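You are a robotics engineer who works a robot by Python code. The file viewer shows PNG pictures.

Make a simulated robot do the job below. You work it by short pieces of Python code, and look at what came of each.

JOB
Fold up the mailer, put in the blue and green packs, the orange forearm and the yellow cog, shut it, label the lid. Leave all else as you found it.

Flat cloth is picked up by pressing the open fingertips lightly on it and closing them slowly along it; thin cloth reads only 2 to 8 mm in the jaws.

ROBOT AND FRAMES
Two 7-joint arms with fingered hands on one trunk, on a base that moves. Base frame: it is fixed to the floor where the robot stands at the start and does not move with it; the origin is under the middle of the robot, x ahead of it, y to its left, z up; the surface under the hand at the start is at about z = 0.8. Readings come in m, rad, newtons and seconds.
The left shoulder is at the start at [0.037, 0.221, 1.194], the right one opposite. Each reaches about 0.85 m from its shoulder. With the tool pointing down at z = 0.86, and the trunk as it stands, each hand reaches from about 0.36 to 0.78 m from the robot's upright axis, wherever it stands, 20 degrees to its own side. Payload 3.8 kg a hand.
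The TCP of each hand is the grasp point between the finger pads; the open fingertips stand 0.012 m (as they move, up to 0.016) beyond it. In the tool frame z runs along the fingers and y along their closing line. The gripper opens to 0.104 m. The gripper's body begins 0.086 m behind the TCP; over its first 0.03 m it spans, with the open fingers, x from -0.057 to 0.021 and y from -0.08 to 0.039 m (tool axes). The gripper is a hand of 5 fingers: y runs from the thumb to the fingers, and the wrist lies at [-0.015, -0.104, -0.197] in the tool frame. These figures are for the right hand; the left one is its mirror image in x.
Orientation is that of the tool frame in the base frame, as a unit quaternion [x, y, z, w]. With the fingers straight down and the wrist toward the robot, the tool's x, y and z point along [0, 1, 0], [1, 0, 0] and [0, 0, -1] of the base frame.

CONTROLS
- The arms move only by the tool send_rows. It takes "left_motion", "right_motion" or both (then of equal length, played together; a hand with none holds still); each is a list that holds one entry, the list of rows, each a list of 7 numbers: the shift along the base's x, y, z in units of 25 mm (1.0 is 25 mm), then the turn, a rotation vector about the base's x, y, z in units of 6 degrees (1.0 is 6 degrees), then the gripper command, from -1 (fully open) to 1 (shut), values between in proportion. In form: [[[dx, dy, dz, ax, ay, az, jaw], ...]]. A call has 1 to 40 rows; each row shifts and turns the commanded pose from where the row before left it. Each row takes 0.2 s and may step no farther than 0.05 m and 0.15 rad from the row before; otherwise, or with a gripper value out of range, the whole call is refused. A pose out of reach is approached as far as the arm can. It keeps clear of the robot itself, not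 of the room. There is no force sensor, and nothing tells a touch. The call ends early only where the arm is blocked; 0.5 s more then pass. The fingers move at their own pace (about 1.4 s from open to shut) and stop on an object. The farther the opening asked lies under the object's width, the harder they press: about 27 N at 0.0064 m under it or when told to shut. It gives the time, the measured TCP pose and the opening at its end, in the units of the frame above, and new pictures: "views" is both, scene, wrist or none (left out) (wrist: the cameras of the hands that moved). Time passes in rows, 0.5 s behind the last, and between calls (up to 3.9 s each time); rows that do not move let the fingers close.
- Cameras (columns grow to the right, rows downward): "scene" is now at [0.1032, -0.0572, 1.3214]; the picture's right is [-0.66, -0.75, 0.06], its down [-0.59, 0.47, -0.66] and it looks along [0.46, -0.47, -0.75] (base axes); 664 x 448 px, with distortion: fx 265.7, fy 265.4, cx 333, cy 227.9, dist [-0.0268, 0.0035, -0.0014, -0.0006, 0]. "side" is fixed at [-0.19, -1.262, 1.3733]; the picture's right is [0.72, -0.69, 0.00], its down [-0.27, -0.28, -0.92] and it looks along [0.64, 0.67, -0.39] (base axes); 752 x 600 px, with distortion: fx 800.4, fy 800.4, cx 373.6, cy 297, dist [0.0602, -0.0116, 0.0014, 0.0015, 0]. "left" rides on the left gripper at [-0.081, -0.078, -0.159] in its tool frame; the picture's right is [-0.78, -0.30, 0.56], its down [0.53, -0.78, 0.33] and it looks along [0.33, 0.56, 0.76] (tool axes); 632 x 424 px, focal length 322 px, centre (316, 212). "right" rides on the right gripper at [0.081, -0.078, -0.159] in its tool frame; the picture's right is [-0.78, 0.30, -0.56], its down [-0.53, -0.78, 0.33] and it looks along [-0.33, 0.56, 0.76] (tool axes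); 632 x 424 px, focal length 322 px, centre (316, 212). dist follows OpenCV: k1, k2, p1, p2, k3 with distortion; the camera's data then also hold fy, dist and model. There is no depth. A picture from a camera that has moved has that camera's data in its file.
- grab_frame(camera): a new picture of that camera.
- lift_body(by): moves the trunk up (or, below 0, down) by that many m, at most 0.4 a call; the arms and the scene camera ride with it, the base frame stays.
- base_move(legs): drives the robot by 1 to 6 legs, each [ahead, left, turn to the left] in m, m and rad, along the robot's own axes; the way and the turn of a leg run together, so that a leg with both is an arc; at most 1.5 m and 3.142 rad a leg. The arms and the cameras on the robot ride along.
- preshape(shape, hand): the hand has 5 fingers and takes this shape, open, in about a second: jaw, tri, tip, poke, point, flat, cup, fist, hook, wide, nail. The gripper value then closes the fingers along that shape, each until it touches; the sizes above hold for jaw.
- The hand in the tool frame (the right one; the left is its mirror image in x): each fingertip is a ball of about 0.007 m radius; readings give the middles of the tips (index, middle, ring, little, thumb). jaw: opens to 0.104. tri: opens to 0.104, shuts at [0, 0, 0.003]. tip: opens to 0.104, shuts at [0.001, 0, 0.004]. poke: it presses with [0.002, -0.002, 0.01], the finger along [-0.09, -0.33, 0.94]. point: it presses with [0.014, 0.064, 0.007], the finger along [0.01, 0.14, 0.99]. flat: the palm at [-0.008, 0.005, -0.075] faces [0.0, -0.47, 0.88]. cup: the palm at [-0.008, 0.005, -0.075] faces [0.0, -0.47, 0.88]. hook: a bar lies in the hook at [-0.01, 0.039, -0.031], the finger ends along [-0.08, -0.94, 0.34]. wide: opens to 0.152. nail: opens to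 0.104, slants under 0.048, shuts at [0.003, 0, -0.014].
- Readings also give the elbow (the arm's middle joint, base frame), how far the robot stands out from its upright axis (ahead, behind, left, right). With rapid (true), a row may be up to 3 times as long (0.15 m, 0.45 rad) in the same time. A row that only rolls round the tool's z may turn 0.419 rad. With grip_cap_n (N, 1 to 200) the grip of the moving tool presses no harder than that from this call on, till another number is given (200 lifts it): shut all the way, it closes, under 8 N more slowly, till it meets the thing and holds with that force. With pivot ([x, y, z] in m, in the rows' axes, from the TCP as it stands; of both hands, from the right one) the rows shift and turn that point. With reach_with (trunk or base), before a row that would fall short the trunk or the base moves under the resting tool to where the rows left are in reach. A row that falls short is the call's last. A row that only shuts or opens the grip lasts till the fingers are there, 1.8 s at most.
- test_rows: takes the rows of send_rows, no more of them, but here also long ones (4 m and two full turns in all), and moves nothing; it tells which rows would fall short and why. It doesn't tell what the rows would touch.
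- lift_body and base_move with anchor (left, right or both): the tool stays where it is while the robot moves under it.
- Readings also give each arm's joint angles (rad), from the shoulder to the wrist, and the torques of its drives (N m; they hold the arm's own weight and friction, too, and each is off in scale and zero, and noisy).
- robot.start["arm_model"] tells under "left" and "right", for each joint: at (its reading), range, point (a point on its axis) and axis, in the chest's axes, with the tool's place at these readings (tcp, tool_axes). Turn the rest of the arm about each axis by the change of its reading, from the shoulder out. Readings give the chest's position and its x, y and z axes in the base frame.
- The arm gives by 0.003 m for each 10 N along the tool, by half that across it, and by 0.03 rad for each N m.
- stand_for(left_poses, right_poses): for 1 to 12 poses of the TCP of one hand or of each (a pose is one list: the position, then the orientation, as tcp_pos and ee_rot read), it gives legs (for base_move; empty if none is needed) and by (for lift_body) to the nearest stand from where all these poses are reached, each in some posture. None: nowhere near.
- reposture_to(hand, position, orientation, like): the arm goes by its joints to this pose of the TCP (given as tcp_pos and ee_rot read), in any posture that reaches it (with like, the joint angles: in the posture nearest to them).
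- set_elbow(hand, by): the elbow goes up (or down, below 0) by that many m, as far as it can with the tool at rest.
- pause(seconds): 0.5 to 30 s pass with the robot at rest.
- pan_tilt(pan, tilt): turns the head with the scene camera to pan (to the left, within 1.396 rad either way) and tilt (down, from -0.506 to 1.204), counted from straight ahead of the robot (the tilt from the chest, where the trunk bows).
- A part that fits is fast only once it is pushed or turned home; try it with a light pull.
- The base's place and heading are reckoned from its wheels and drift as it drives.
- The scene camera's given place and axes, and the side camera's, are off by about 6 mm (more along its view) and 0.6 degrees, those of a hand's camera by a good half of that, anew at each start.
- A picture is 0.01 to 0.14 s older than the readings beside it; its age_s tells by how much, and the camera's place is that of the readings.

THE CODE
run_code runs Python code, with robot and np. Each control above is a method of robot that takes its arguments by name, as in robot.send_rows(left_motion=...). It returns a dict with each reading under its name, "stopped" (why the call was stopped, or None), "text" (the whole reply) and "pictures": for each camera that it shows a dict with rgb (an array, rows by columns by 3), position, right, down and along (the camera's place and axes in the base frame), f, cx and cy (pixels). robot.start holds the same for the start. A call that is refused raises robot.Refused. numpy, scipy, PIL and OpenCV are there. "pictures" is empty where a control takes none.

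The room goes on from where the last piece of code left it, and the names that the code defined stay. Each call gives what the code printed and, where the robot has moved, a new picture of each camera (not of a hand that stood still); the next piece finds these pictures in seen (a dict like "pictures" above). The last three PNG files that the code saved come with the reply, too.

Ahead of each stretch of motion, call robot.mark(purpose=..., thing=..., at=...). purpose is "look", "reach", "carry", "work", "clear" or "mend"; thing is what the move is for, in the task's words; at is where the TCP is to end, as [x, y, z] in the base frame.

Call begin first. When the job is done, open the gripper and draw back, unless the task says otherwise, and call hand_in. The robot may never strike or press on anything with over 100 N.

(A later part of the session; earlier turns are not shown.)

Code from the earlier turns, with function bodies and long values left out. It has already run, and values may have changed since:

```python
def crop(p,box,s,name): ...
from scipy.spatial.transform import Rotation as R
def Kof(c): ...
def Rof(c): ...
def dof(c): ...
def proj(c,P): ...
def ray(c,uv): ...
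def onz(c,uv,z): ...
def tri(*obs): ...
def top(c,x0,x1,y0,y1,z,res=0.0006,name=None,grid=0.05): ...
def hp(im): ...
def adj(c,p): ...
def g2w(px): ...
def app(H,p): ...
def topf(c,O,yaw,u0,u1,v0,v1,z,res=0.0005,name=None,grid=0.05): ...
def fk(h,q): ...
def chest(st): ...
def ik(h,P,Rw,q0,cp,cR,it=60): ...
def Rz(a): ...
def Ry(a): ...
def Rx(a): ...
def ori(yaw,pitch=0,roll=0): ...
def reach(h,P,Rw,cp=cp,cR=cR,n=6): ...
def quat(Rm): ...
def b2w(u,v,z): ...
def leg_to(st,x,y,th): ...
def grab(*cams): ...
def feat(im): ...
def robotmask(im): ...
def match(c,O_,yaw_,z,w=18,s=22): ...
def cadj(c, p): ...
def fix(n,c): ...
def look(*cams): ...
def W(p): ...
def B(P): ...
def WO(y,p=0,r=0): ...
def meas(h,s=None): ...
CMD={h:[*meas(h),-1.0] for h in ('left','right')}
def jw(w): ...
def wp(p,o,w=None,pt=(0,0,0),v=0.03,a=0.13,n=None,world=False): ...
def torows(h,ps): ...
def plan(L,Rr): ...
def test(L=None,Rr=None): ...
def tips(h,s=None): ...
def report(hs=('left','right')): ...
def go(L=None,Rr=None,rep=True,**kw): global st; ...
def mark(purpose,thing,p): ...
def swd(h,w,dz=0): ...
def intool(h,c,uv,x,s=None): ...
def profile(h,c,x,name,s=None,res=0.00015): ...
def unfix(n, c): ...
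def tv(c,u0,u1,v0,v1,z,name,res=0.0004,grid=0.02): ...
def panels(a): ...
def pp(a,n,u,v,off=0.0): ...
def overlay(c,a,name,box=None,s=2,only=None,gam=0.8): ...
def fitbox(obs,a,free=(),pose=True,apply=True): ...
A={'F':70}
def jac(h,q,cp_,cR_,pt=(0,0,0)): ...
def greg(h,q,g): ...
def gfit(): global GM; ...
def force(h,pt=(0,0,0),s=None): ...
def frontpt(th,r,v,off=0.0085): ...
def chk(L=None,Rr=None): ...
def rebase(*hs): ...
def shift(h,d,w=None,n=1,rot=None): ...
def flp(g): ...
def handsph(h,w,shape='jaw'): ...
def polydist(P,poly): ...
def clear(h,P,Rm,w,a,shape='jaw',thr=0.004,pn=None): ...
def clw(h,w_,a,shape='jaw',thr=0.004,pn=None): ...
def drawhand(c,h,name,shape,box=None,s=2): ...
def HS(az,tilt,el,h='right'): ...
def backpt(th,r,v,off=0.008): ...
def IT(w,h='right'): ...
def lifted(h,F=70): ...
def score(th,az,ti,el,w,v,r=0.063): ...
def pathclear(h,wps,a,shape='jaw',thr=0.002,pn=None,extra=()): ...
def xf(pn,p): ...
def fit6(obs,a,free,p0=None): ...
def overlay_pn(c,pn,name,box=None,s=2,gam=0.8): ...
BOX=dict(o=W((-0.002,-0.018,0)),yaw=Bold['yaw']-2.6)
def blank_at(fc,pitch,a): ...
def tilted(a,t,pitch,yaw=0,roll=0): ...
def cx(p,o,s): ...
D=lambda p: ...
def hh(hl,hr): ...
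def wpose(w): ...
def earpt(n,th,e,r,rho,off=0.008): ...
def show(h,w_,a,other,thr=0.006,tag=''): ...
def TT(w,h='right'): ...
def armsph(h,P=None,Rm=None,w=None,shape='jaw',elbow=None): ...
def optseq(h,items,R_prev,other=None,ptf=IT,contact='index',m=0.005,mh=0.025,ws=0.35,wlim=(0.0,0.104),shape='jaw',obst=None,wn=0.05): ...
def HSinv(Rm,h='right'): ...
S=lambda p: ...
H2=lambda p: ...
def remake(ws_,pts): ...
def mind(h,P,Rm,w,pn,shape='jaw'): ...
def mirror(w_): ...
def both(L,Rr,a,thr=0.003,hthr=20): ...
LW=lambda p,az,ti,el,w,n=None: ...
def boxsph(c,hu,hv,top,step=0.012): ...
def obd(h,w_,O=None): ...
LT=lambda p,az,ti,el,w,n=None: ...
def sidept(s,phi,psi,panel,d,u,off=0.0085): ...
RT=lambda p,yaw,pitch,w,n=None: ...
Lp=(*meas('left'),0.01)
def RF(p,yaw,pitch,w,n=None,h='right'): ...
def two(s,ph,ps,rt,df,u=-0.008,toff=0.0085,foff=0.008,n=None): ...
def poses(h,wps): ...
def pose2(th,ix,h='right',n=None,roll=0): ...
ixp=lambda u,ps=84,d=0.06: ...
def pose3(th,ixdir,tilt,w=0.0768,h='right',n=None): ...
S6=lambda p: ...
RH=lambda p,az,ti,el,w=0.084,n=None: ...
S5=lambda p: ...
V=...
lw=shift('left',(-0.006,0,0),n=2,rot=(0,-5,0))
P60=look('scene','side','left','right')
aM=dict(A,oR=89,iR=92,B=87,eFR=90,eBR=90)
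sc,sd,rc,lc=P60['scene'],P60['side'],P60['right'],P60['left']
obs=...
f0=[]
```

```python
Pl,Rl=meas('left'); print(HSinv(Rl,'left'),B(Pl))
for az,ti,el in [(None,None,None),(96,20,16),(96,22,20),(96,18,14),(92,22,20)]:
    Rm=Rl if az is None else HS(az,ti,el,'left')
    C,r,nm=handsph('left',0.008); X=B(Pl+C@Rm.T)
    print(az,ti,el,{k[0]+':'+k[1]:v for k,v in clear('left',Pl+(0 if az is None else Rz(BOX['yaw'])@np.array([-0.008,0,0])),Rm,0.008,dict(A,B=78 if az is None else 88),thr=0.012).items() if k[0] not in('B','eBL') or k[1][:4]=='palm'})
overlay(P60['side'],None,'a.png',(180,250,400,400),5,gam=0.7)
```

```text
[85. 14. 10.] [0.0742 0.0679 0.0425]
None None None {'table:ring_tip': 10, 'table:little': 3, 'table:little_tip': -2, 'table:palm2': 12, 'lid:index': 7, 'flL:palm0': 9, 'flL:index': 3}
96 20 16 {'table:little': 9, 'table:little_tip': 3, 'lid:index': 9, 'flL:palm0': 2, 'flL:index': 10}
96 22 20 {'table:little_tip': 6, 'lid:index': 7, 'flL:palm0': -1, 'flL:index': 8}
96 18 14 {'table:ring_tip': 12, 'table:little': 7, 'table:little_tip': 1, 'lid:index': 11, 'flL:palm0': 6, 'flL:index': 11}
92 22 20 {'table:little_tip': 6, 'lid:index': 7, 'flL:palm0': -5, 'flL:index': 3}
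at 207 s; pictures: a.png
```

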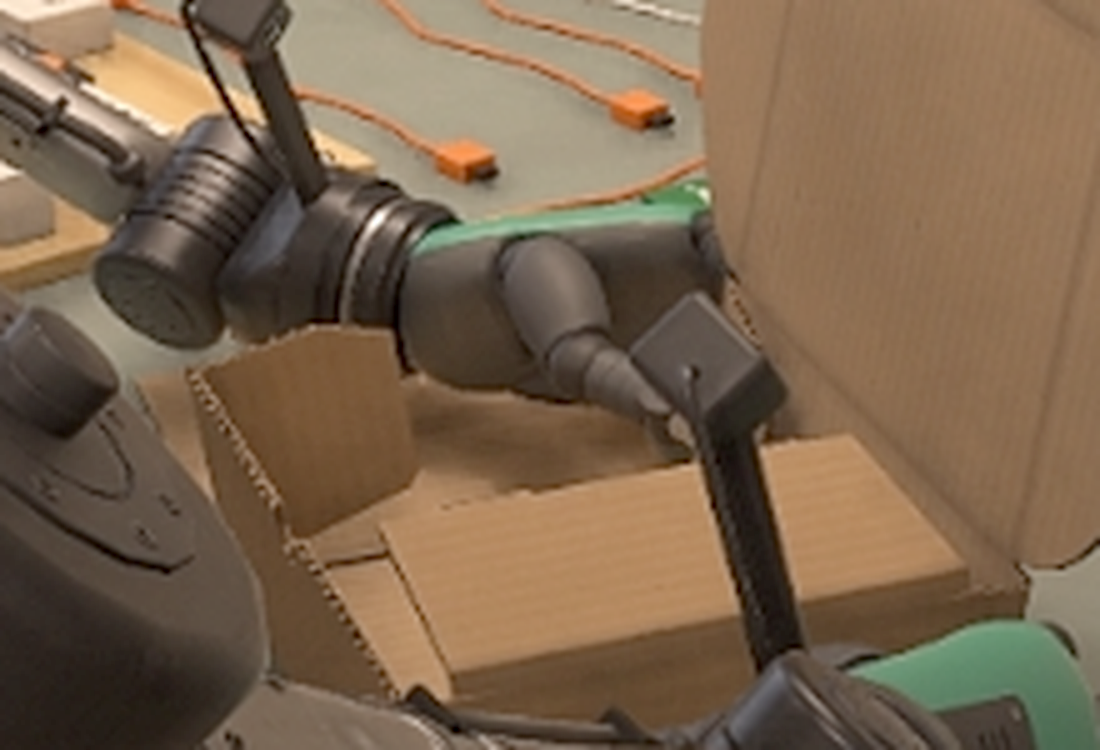

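```python
X=[RH((-0.048,-0.149,0.056),88,30,-3,n=1),RH((-0.095,-0.142,0.058),82,30,-3,n=2),RH((-0.098,-0.102,0.06),62,30,-3,n=3)]
for w_ in X: show('right',w_,dict(A,oR=70),Lp,thr=0.006,tag=B(w_['P']+w_['R']@(np.array(IT(0.084))-TT(0.084))).round(3))
lw=wp(B(CMD['left'][0])+[0,0,-0.002],HS(87,20,16,'left'),n=3)
if chk([lw],X):
    mark('mend','front wall (set it upright)',X[-1]); go([lw],X); print(force('left'),force('right',IT(0.08))); print(tips('left'))
P61=look('scene','side','left','right')
aM=dict(A,oR=75)
overlay(P61['scene'],aM,'a.png',(270,200,480,340),5); overlay(P61['left'],aM,'b.png'); overlay(P61['right'],aM,'c.png')
```

```text
[ 0.051 -0.151  0.056] [-0.048 -0.149  0.056] 0.404 (201, 'thumb_tip', 'index_tip') {'oR:thumb_tip': 4}
[ 0.003 -0.154  0.058] [-0.095 -0.142  0.058] 0.363 (211, 'thumb_tip', 'index_tip') {}
[-0.01  -0.147  0.06 ] [-0.098 -0.102  0.06 ] 0.331 (208, 'thumb_tip', 'index_tip') {'oR:index_tip': 1, 'sR:index_tip': 4}
6 rows: ok
left tcp [0.0752 0.0666 0.0411] err mm [3.5 1.  2.4] deg 0.6 w 0.0105 
   index [0.0881 0.0598 0.0487] thumb [0.0683 0.0645 0.0421] elbow [-0.27  0.37  0.27] 
   q [0.742, 0.663, -1.421, 1.176, 0.319, 0.618, 1.724] tau [8.88, 3.63, 3.34, 1.76, -0.7, -0.74, -0.53]
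right tcp [-0.0544 -0.1286  0.0604] err mm [1.2 0.1 1.3] deg 0.2 w 0.0844 
   index [-0.0071 -0.1475  0.0608] thumb [-0.0968 -0.1018  0.0613] elbow [-0.51 -0.38  0.24] 
   q [-0.73, 0.415, -0.161, 2.22, -0.298, -0.284, 1.799] tau [-0.19, 2.78, 0.91, 4.31, -0.18, 1.29, -0.01]
(array([-1.4,  1.8, 10.4]), array([ 0.89,  0.51,  0.4 ,  0.43, -0.24,  0.03, -0.31])) (array([-3.4, -1.4,  2. ]), array([-0.26,  0.3 ,  0.45, -1.  , -0.01,  0.24, -0.03]))
[[0.0881 0.0598 0.0487]
 [0.0869 0.0673 0.034 ]
 [0.0892 0.0752 0.0178]
 [0.0959 0.0914 0.0101]
 [0.0683 0.0645 0.0421]]
at 209 s; pictures: scene, right, left, side, a.png, b.png, c.png
```

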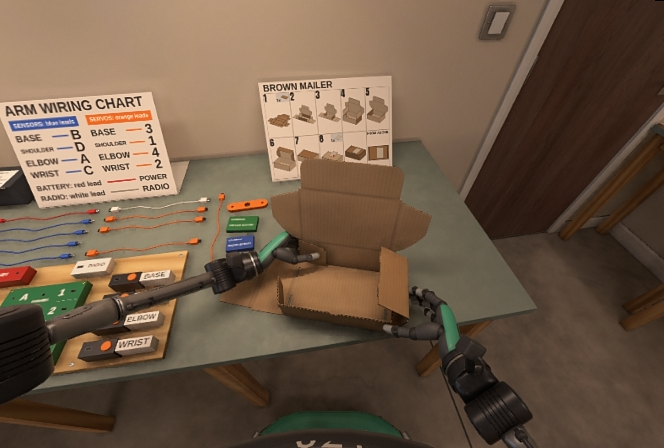

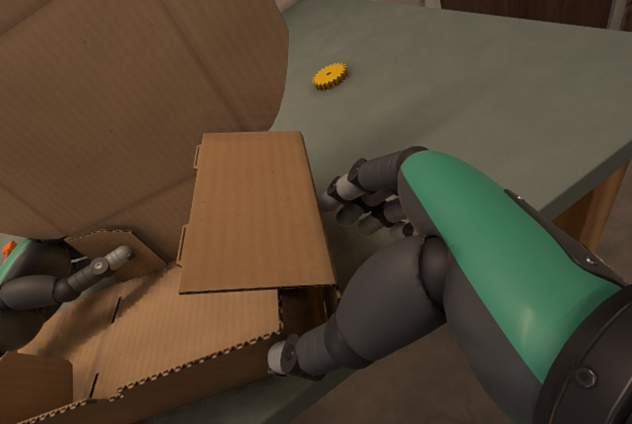

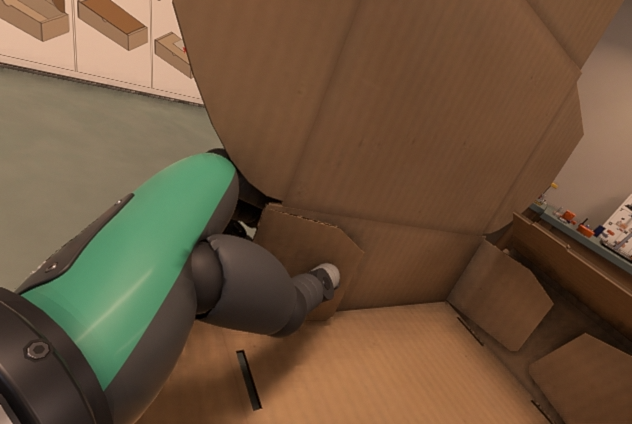

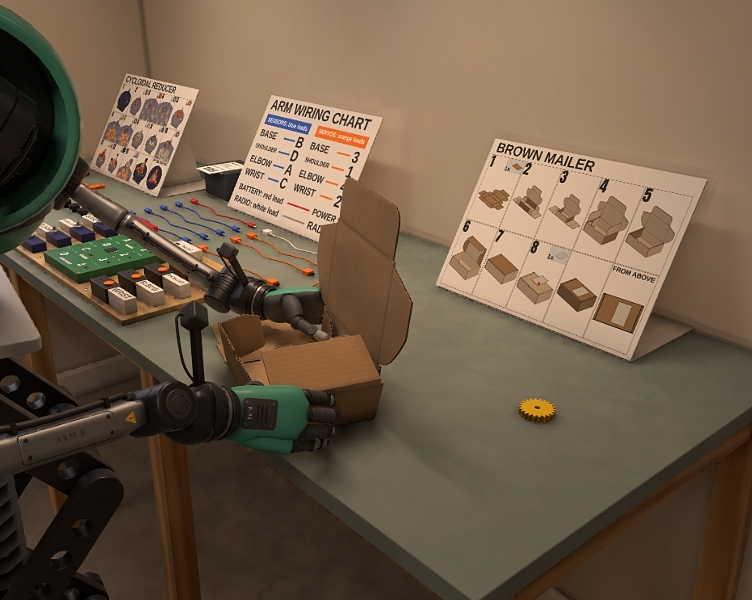

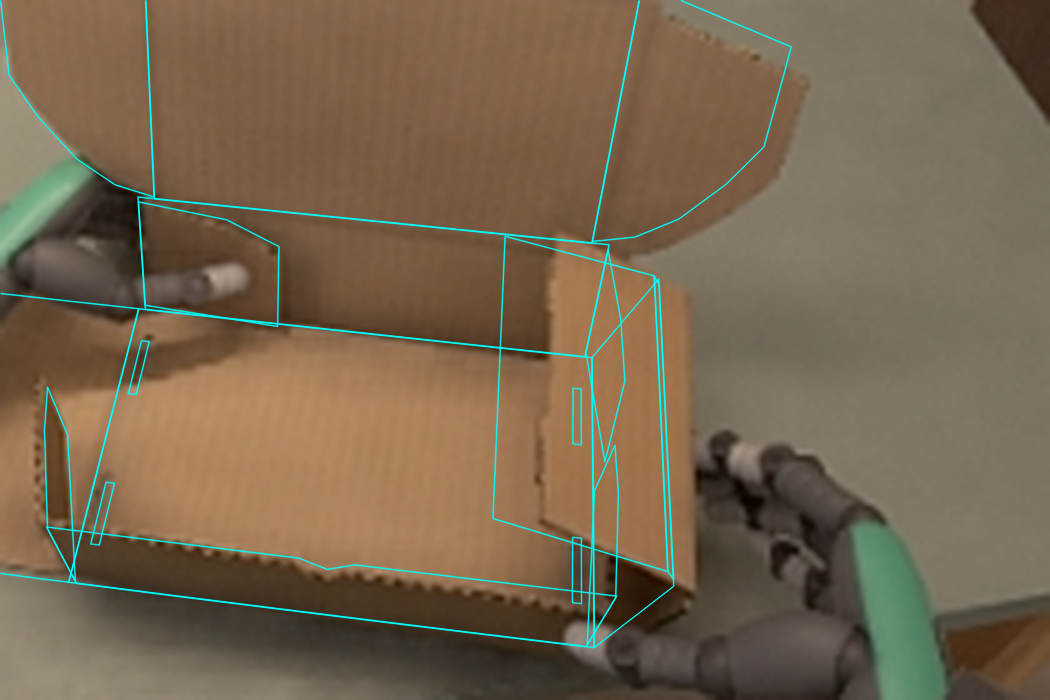

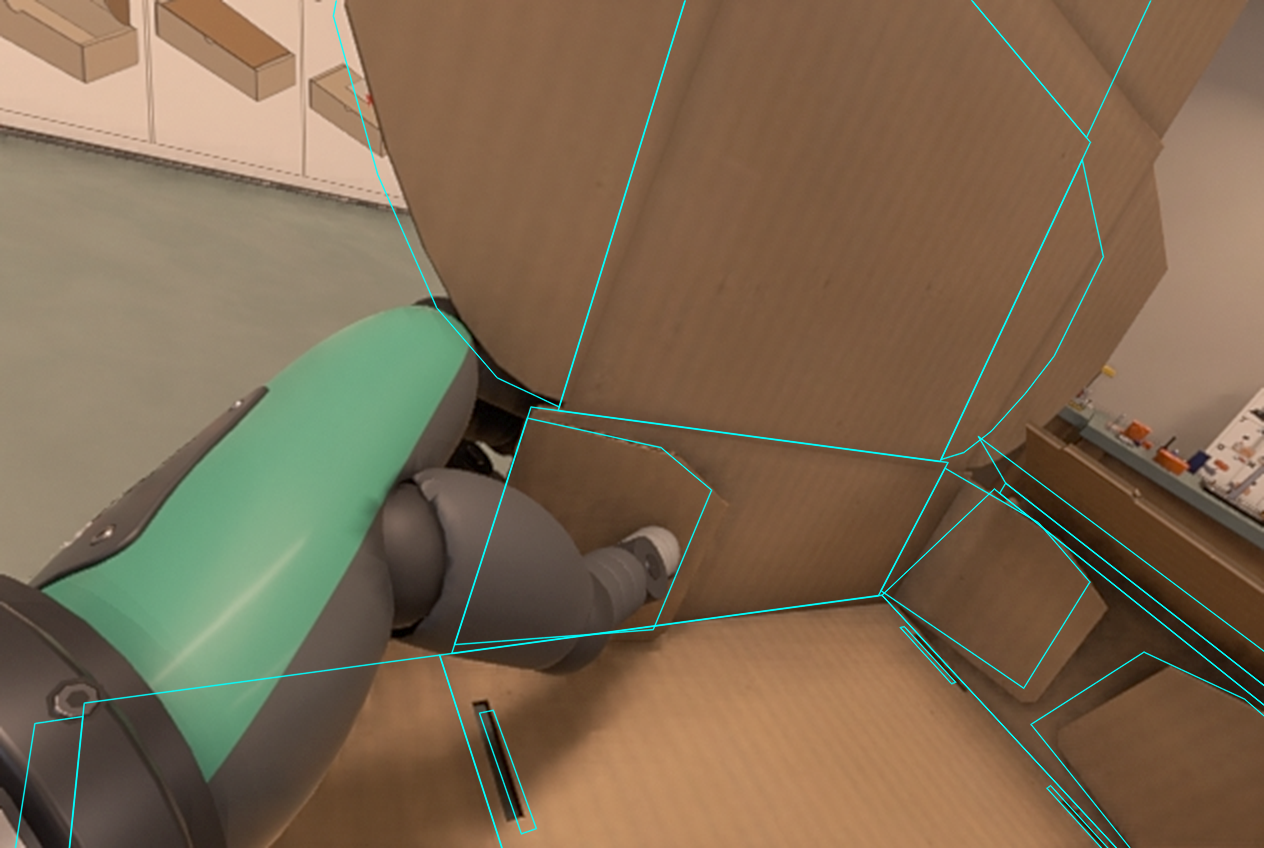

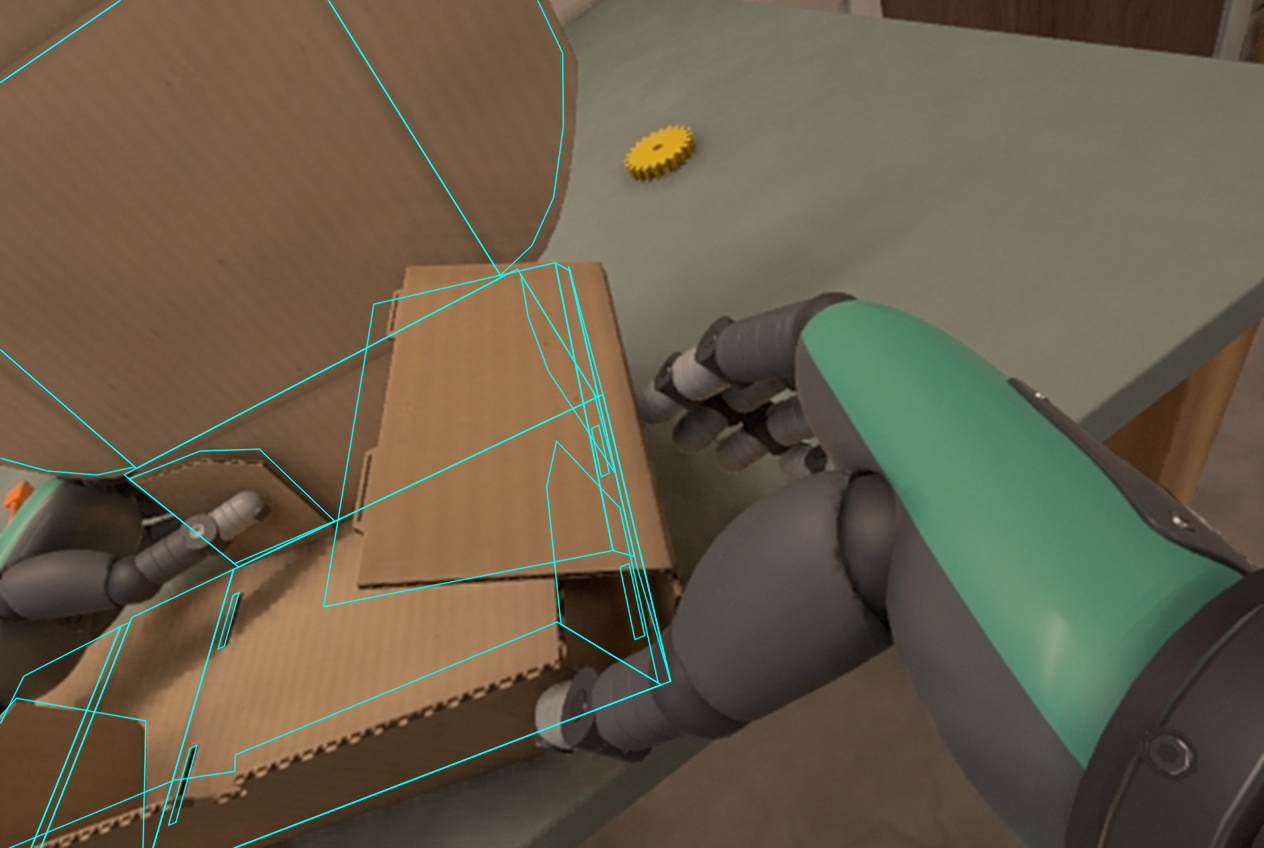

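```python
import inspect
P62=look('scene','side','left','right')
A.update(oR=65,iR=85,F=82,B=80)
overlay(P62['scene'],A,'a.png',box=(230,150,470,330),s=4)
overlay(P62['right'],A,'b.png',s=2)
overlay(P62['left'],A,'c.png',s=2)
report()
print(force('left'),force('right'))
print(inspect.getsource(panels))
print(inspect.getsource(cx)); print(H2,S5)
```

```text
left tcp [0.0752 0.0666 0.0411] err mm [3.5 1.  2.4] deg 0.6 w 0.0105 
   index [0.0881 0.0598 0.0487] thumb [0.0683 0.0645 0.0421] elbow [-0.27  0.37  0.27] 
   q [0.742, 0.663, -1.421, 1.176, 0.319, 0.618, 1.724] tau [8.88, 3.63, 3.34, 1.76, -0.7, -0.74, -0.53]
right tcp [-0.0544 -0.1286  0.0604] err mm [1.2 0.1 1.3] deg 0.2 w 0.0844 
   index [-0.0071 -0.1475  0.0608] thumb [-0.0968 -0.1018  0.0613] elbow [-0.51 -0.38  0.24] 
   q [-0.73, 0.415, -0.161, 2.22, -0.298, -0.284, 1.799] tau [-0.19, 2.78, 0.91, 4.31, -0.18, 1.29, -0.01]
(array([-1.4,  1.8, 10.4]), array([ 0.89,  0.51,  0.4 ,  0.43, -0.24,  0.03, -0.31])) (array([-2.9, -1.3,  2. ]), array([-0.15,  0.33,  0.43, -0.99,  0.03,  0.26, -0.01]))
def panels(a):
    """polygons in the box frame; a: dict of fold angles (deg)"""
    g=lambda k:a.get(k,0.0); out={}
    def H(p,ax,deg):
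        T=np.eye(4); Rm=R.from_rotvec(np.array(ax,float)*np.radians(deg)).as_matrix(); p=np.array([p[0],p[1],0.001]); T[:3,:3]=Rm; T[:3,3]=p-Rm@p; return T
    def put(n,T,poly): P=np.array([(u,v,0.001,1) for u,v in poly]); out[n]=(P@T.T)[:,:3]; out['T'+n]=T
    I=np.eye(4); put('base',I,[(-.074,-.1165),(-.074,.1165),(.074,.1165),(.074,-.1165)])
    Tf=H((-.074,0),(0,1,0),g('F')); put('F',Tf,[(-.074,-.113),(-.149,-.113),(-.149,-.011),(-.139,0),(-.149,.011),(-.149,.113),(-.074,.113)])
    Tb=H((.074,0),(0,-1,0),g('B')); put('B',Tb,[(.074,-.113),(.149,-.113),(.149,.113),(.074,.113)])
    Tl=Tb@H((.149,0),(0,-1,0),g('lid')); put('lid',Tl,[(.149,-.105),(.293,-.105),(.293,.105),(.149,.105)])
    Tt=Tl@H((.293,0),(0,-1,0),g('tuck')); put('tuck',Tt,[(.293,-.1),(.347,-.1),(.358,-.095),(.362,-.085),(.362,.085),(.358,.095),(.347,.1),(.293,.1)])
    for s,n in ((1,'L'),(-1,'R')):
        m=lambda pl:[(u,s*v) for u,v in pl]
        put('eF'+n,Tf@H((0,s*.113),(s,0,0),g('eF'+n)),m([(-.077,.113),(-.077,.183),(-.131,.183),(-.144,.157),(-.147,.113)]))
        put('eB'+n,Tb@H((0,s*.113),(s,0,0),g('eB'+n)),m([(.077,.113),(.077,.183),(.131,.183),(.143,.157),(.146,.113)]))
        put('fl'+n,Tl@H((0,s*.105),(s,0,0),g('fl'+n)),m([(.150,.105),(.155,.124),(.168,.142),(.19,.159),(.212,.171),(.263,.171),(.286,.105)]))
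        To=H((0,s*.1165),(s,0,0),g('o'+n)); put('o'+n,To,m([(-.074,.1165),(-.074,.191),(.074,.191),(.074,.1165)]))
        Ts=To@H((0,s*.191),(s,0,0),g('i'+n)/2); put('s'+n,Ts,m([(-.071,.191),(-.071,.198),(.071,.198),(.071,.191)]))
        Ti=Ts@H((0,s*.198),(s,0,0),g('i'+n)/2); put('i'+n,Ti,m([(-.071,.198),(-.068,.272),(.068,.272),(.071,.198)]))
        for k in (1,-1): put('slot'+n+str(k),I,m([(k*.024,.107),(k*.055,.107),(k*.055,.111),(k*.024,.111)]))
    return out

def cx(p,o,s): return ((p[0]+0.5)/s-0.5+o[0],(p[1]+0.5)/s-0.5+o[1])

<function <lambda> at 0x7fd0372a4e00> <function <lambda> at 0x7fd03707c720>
at 209 s; pictures: a.png, b.png, c.png
```

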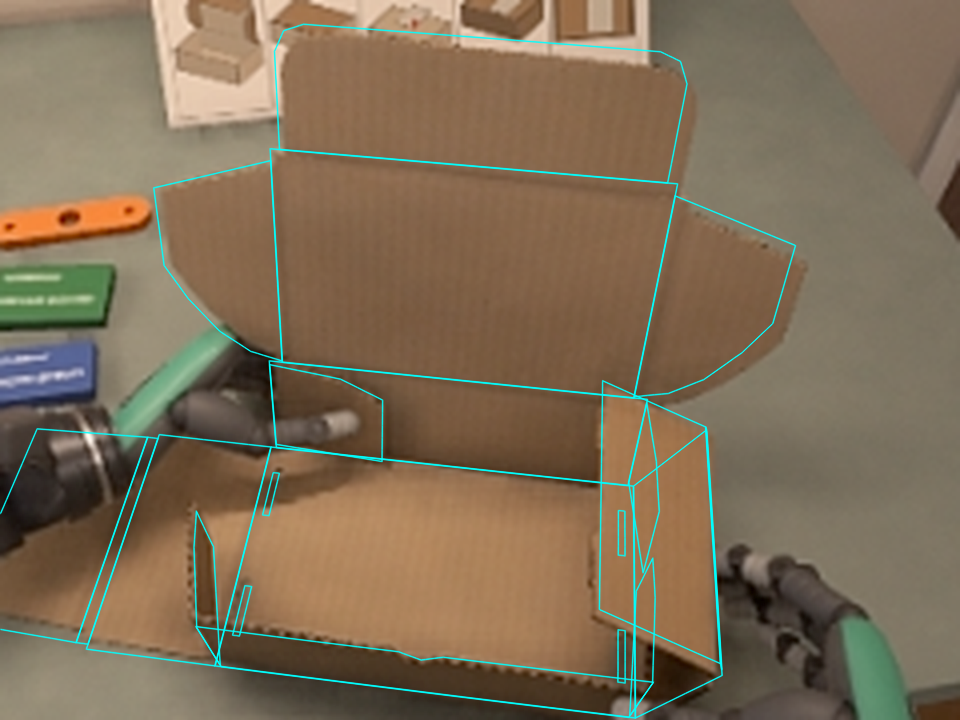

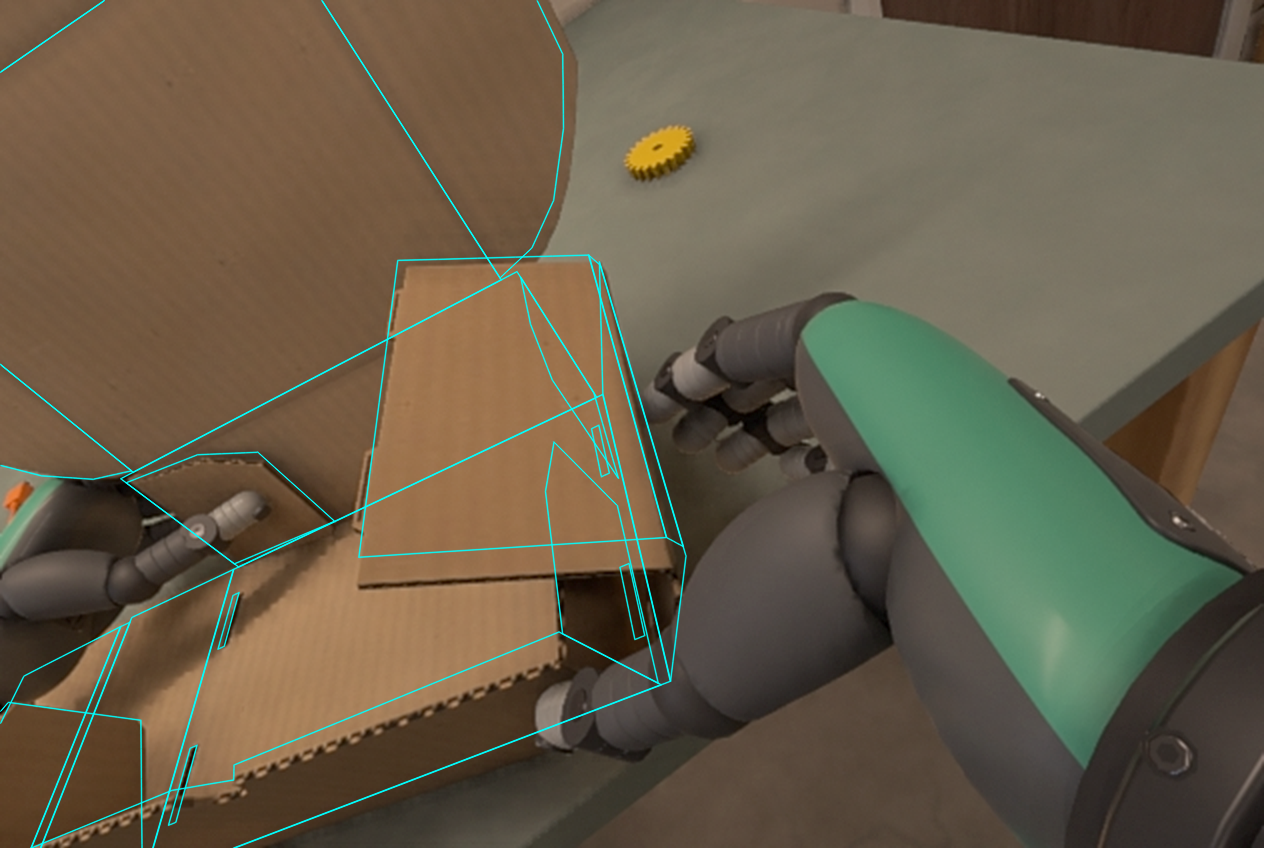

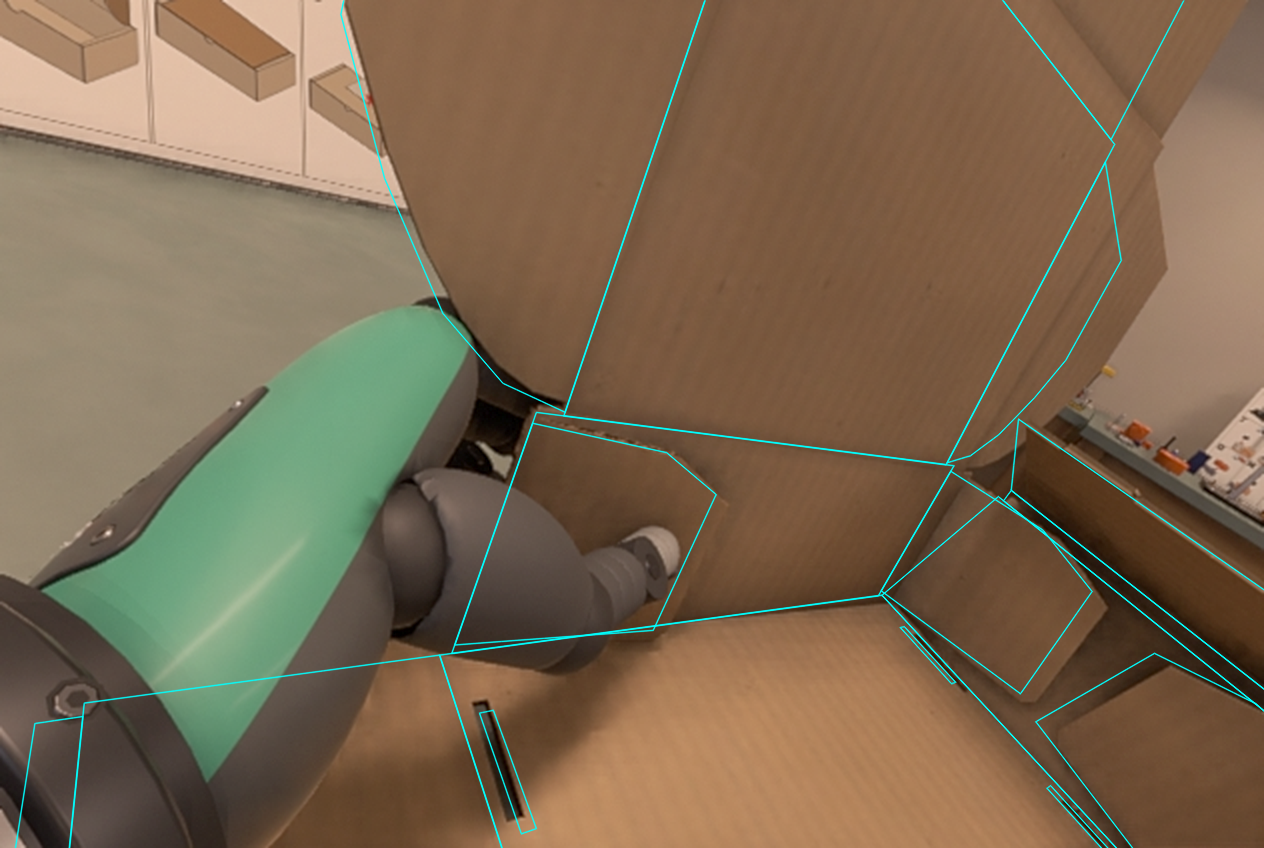

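```python
overlay(P62['right'],None,'b.png',s=2,gam=0.7)
overlay(P62['left'],None,'c.png',s=2,gam=0.7)
overlay(P62['scene'],None,'a.png',box=(270,200,470,350),s=5,gam=0.7)
print(H2((100,100)),S5((100,100)))
```

```text
(49.75, 49.75) (289.6, 219.6)
at 209 s; pictures: b.png, c.png, a.png
```

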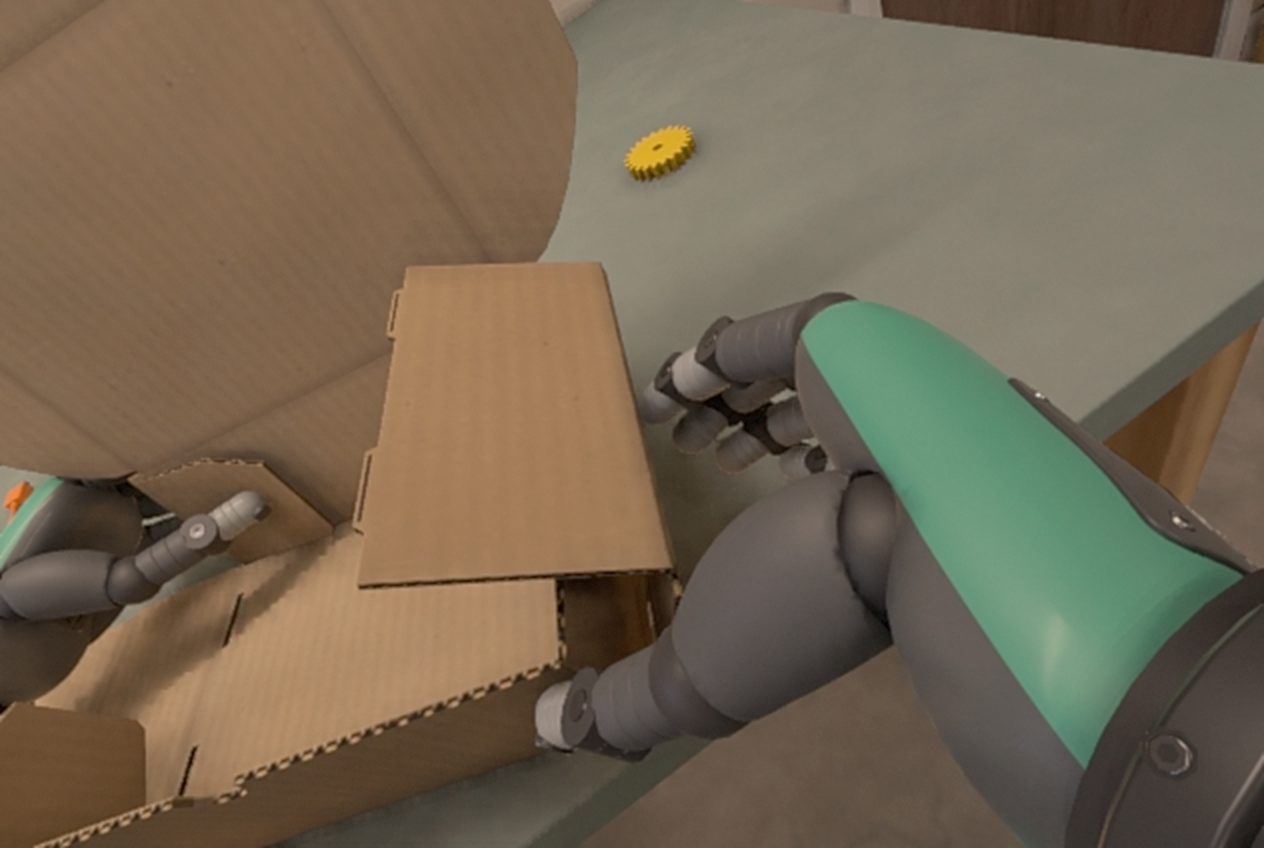

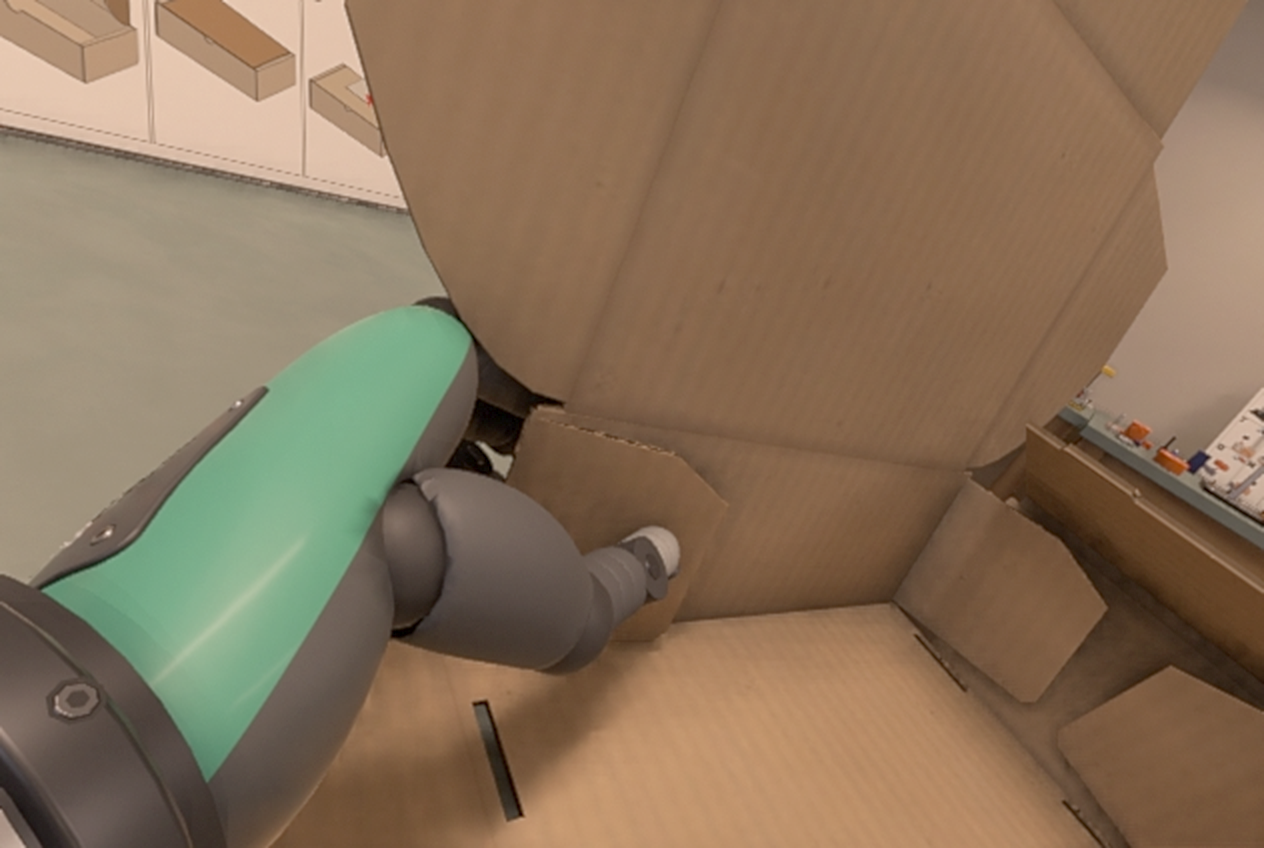

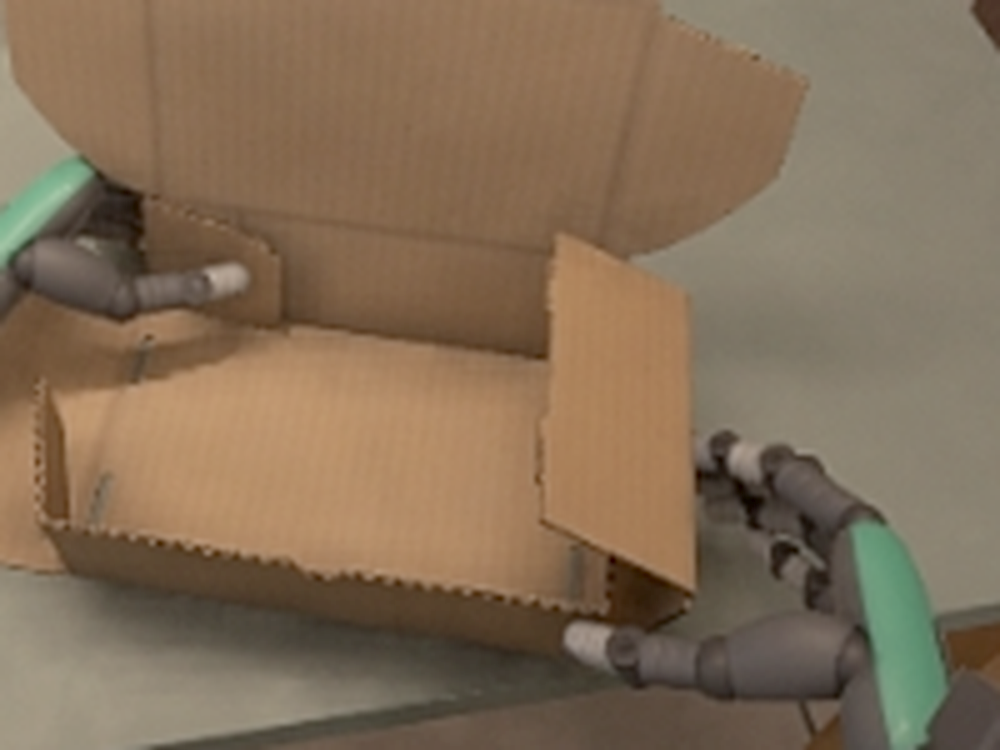

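```python
cr,cl,cs=P62['right'],P62['left'],P62['scene']
obs=[(cr,H2((241,594)),'base',.055,.109),(cr,H2((226,645)),'base',.024,.109),(cr,H2((194,747)),'base',-.024,.109),
(cr,H2((561,664)),'F',-.149,-.113),(cr,H2((406,267)),'iR',.068,-.272),(cr,H2((359,586)),'iR',-.068,-.272),(cr,H2((600,263)),'iR',.071,-.198),(cr,H2((672,571)),'iR',-.071,-.198),
(cl,H2((481,702)),'base',.055,.109),(cl,H2((515,819)),'base',.024,.109),(cl,H2((917,634)),'base',.055,-.109),(cl,H2((965,690)),'base',.024,-.109),(cl,H2((1064,802)),'base',-.024,-.109),
(cl,H2((968,472)),'B',.149,-.109),(cl,H2((1160,142)),'lid',.293,-.105),(cl,H2((562,408)),'B',.149,.105),(cl,H2((1027,425)),'iR',.068,-.272),
(cs,S5((42,520)),'F',-.149,.113),(cs,S5((608,608)),'F',-.149,-.113),(cs,S5((558,233)),'iR',.068,-.272),(cs,S5((542,520)),'iR',-.068,-.272),(cs,S5((693,592)),'iR',-.071,-.198),(cs,S5((150,338)),'base',.055,.109),(cs,S5((108,475)),'base',-.024,.109)]
fitbox(obs,A,free=('F','B','oR','iR','lid'))
print(BOX); report()
overlay(P62['right'],A,'b.png',s=2)
overlay(P62['left'],A,'c.png',s=2)
overlay(P62['side'],None,'a.png',s=1.5)
```

```text
shift [-0.0018  0.0011] turn -2.11 {'F': np.float64(81.2), 'B': np.float64(79.8), 'oR': np.float64(62.9), 'iR': np.float64(88.1), 'lid': np.float64(2.0)} res [2.8 2.4 2.6 7.4 0.8 2.5 0.7 3.4 2.9 4.8 2.9 2.2 2.3 3.5 6.5 2.9 3.3 2.1 2.2 1.1 1.1 1.4 0.5 0.5]
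{'o': array([ 0.433 , -0.4538,  0.8014]), 'yaw': np.float64(-21.07246489157202)}
left tcp [0.0745 0.0683 0.0411] err mm [3.5 1.1 2.4] deg 0.6 w 0.0105 
   index [0.0876 0.0619 0.0487] thumb [0.0677 0.0659 0.0421] elbow [-0.28  0.36  0.27] 
   q [0.742, 0.663, -1.421, 1.176, 0.319, 0.618, 1.724] tau [8.88, 3.63, 3.34, 1.76, -0.7, -0.74, -0.53]
right tcp [-0.0478 -0.1316  0.0604] err mm [1.2 0.1 1.3] deg 0.2 w 0.0844 
   index [ 0.0002 -0.1487  0.0608] thumb [-0.0912 -0.1064  0.0613] elbow [-0.49 -0.4   0.24] 
   q [-0.73, 0.415, -0.161, 2.22, -0.298, -0.284, 1.799] tau [-0.19, 2.78, 0.91, 4.31, -0.18, 1.29, -0.01]
at 209 s; pictures: b.png, c.png, a.png
```

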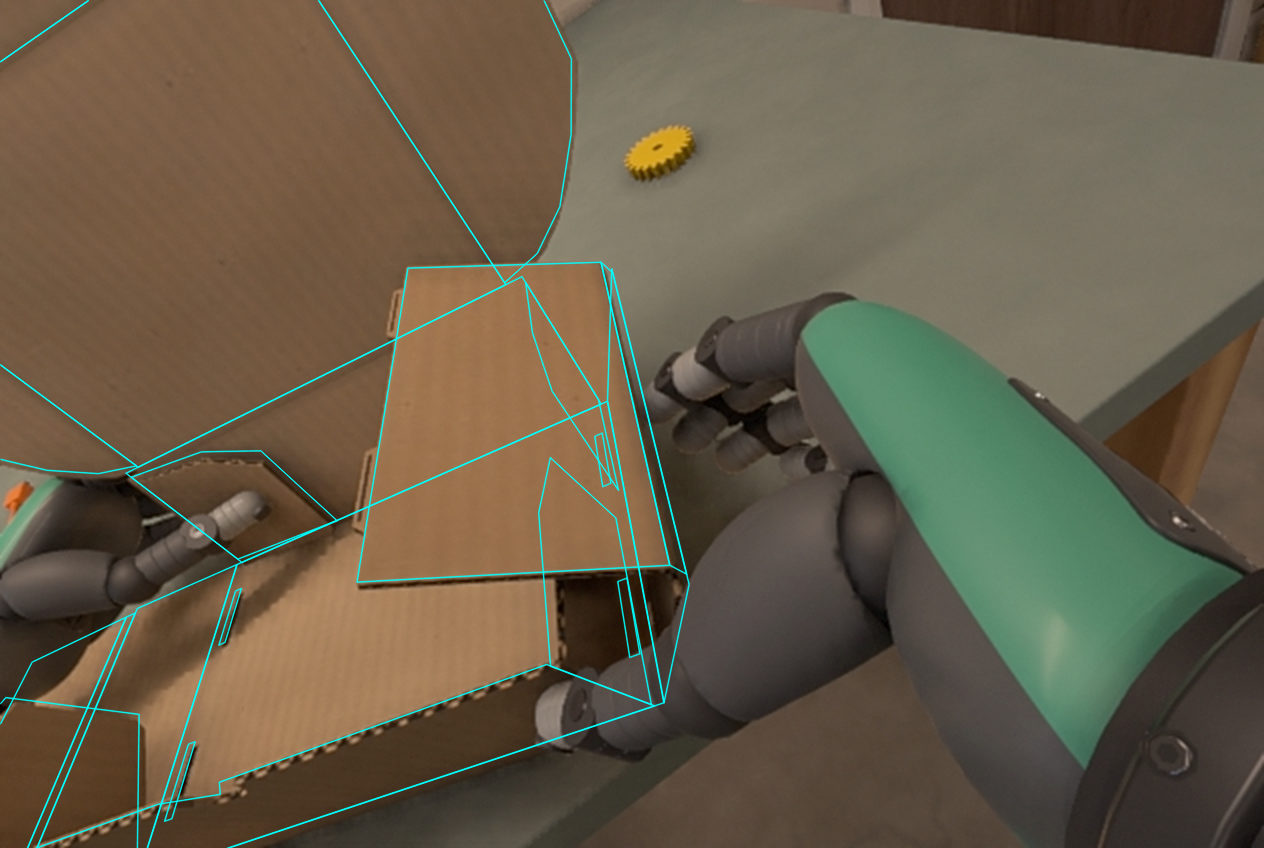

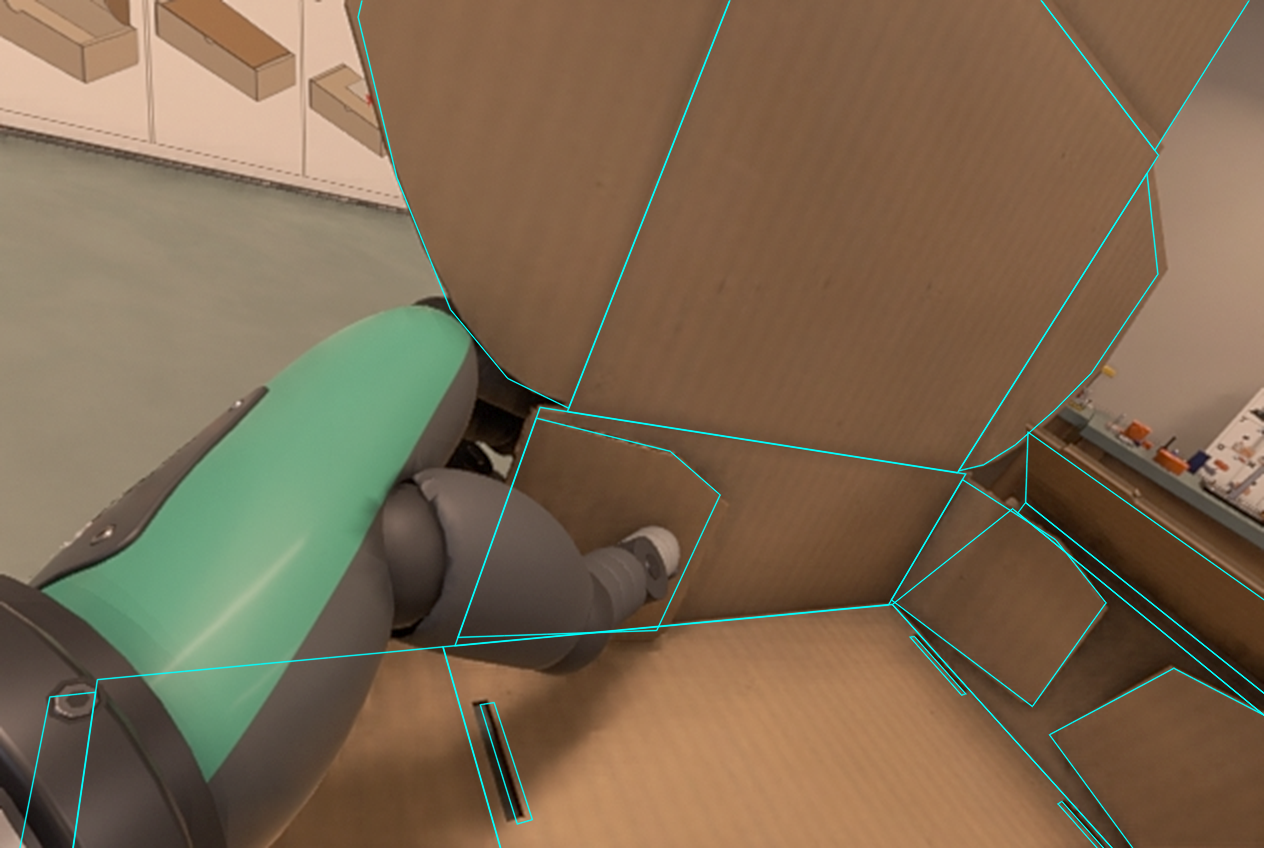

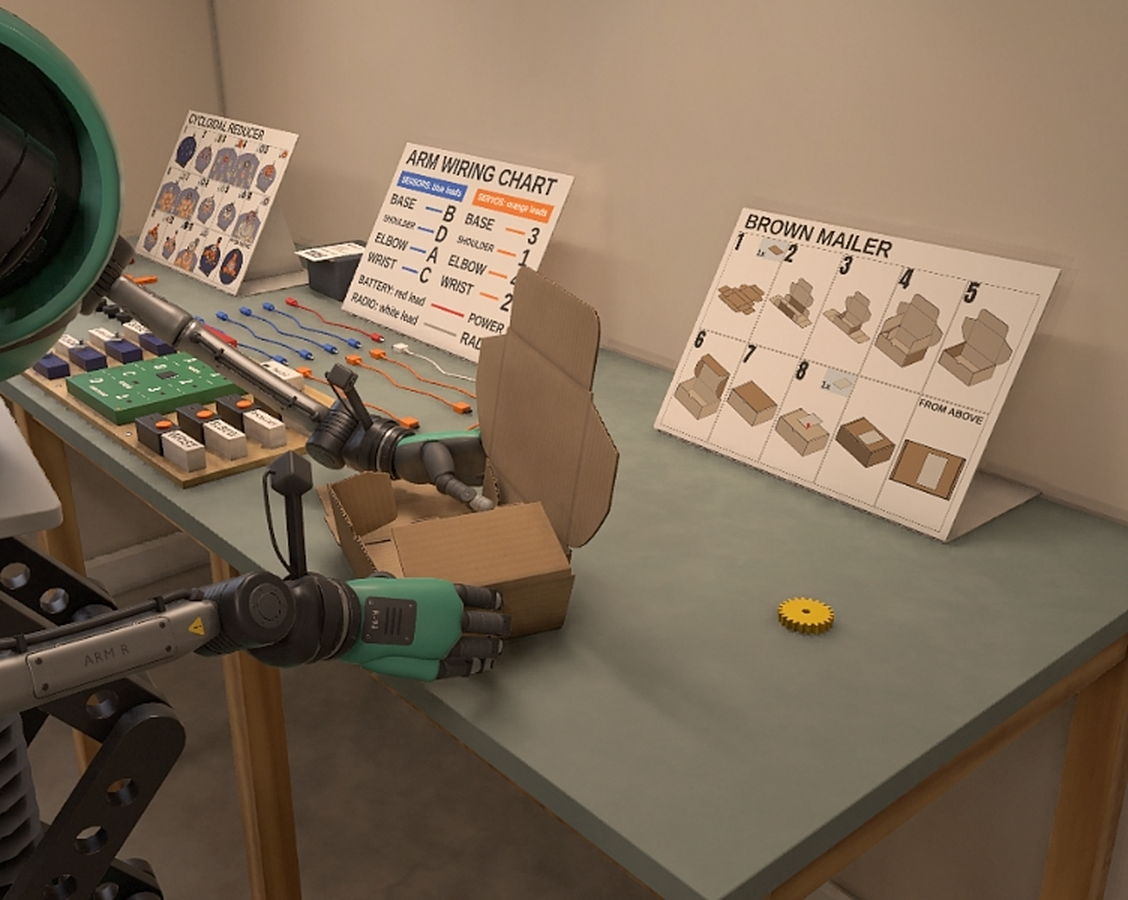

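```python
print(HSinv(CMD['right'][1],'right'),HSinv(CMD['left'][1],'left'))
def about(h,p0,rot,w=None,n=None,d=(0,0,0)):
    Q=R.from_rotvec(np.radians(rot)).as_matrix(); p=np.array(p0)+Q@(B(CMD[h][0])-np.array(p0))+np.array(d)
    return wp(p,Rz(BOX['yaw'])@Q@Rz(-BOX['yaw'])@CMD[h][1],w,n=n)
def ptb(w_,pt):
    P,Rm=wpose(w_)[:2]; return B(P+Rm@np.array(pt)).round(4)
Lw=about('left',(0.074,0,0.001),(0,-7,0),n=6)
print(HSinv(Lw['R'],'left'),B(Lw['P']),swd('left',Lw))
for az in (73,75,77):
  for vv in (-0.1,-0.104):
    w_=RH((-0.0815,vv,0.06),az,30,-3); print(az,vv,ptb(w_,IT(0.084,'right')),ptb(w_,TT(0.084)),swd('right',w_))
```

```text
[64. 30. -3.] [85. 20. 16.]
[82. 19. 23.] [0.0665 0.0671 0.038 ] 0.553
73 -0.1 [ 0.0138 -0.1275  0.0601] [-0.0815 -0.1     0.06  ] 0.345
73 -0.104 [ 0.0138 -0.1315  0.0601] [-0.0815 -0.104   0.06  ] 0.345
75 -0.1 [ 0.0147 -0.1242  0.0601] [-0.0815 -0.1     0.06  ] 0.348
75 -0.104 [ 0.0147 -0.1282  0.0601] [-0.0815 -0.104   0.06  ] 0.348
77 -0.1 [ 0.0155 -0.1208  0.0601] [-0.0815 -0.1     0.06  ] 0.35
77 -0.104 [ 0.0155 -0.1248  0.0601] [-0.0815 -0.104   0.06  ] 0.35
at 209 s; pictures: none, as the robot has not moved
```

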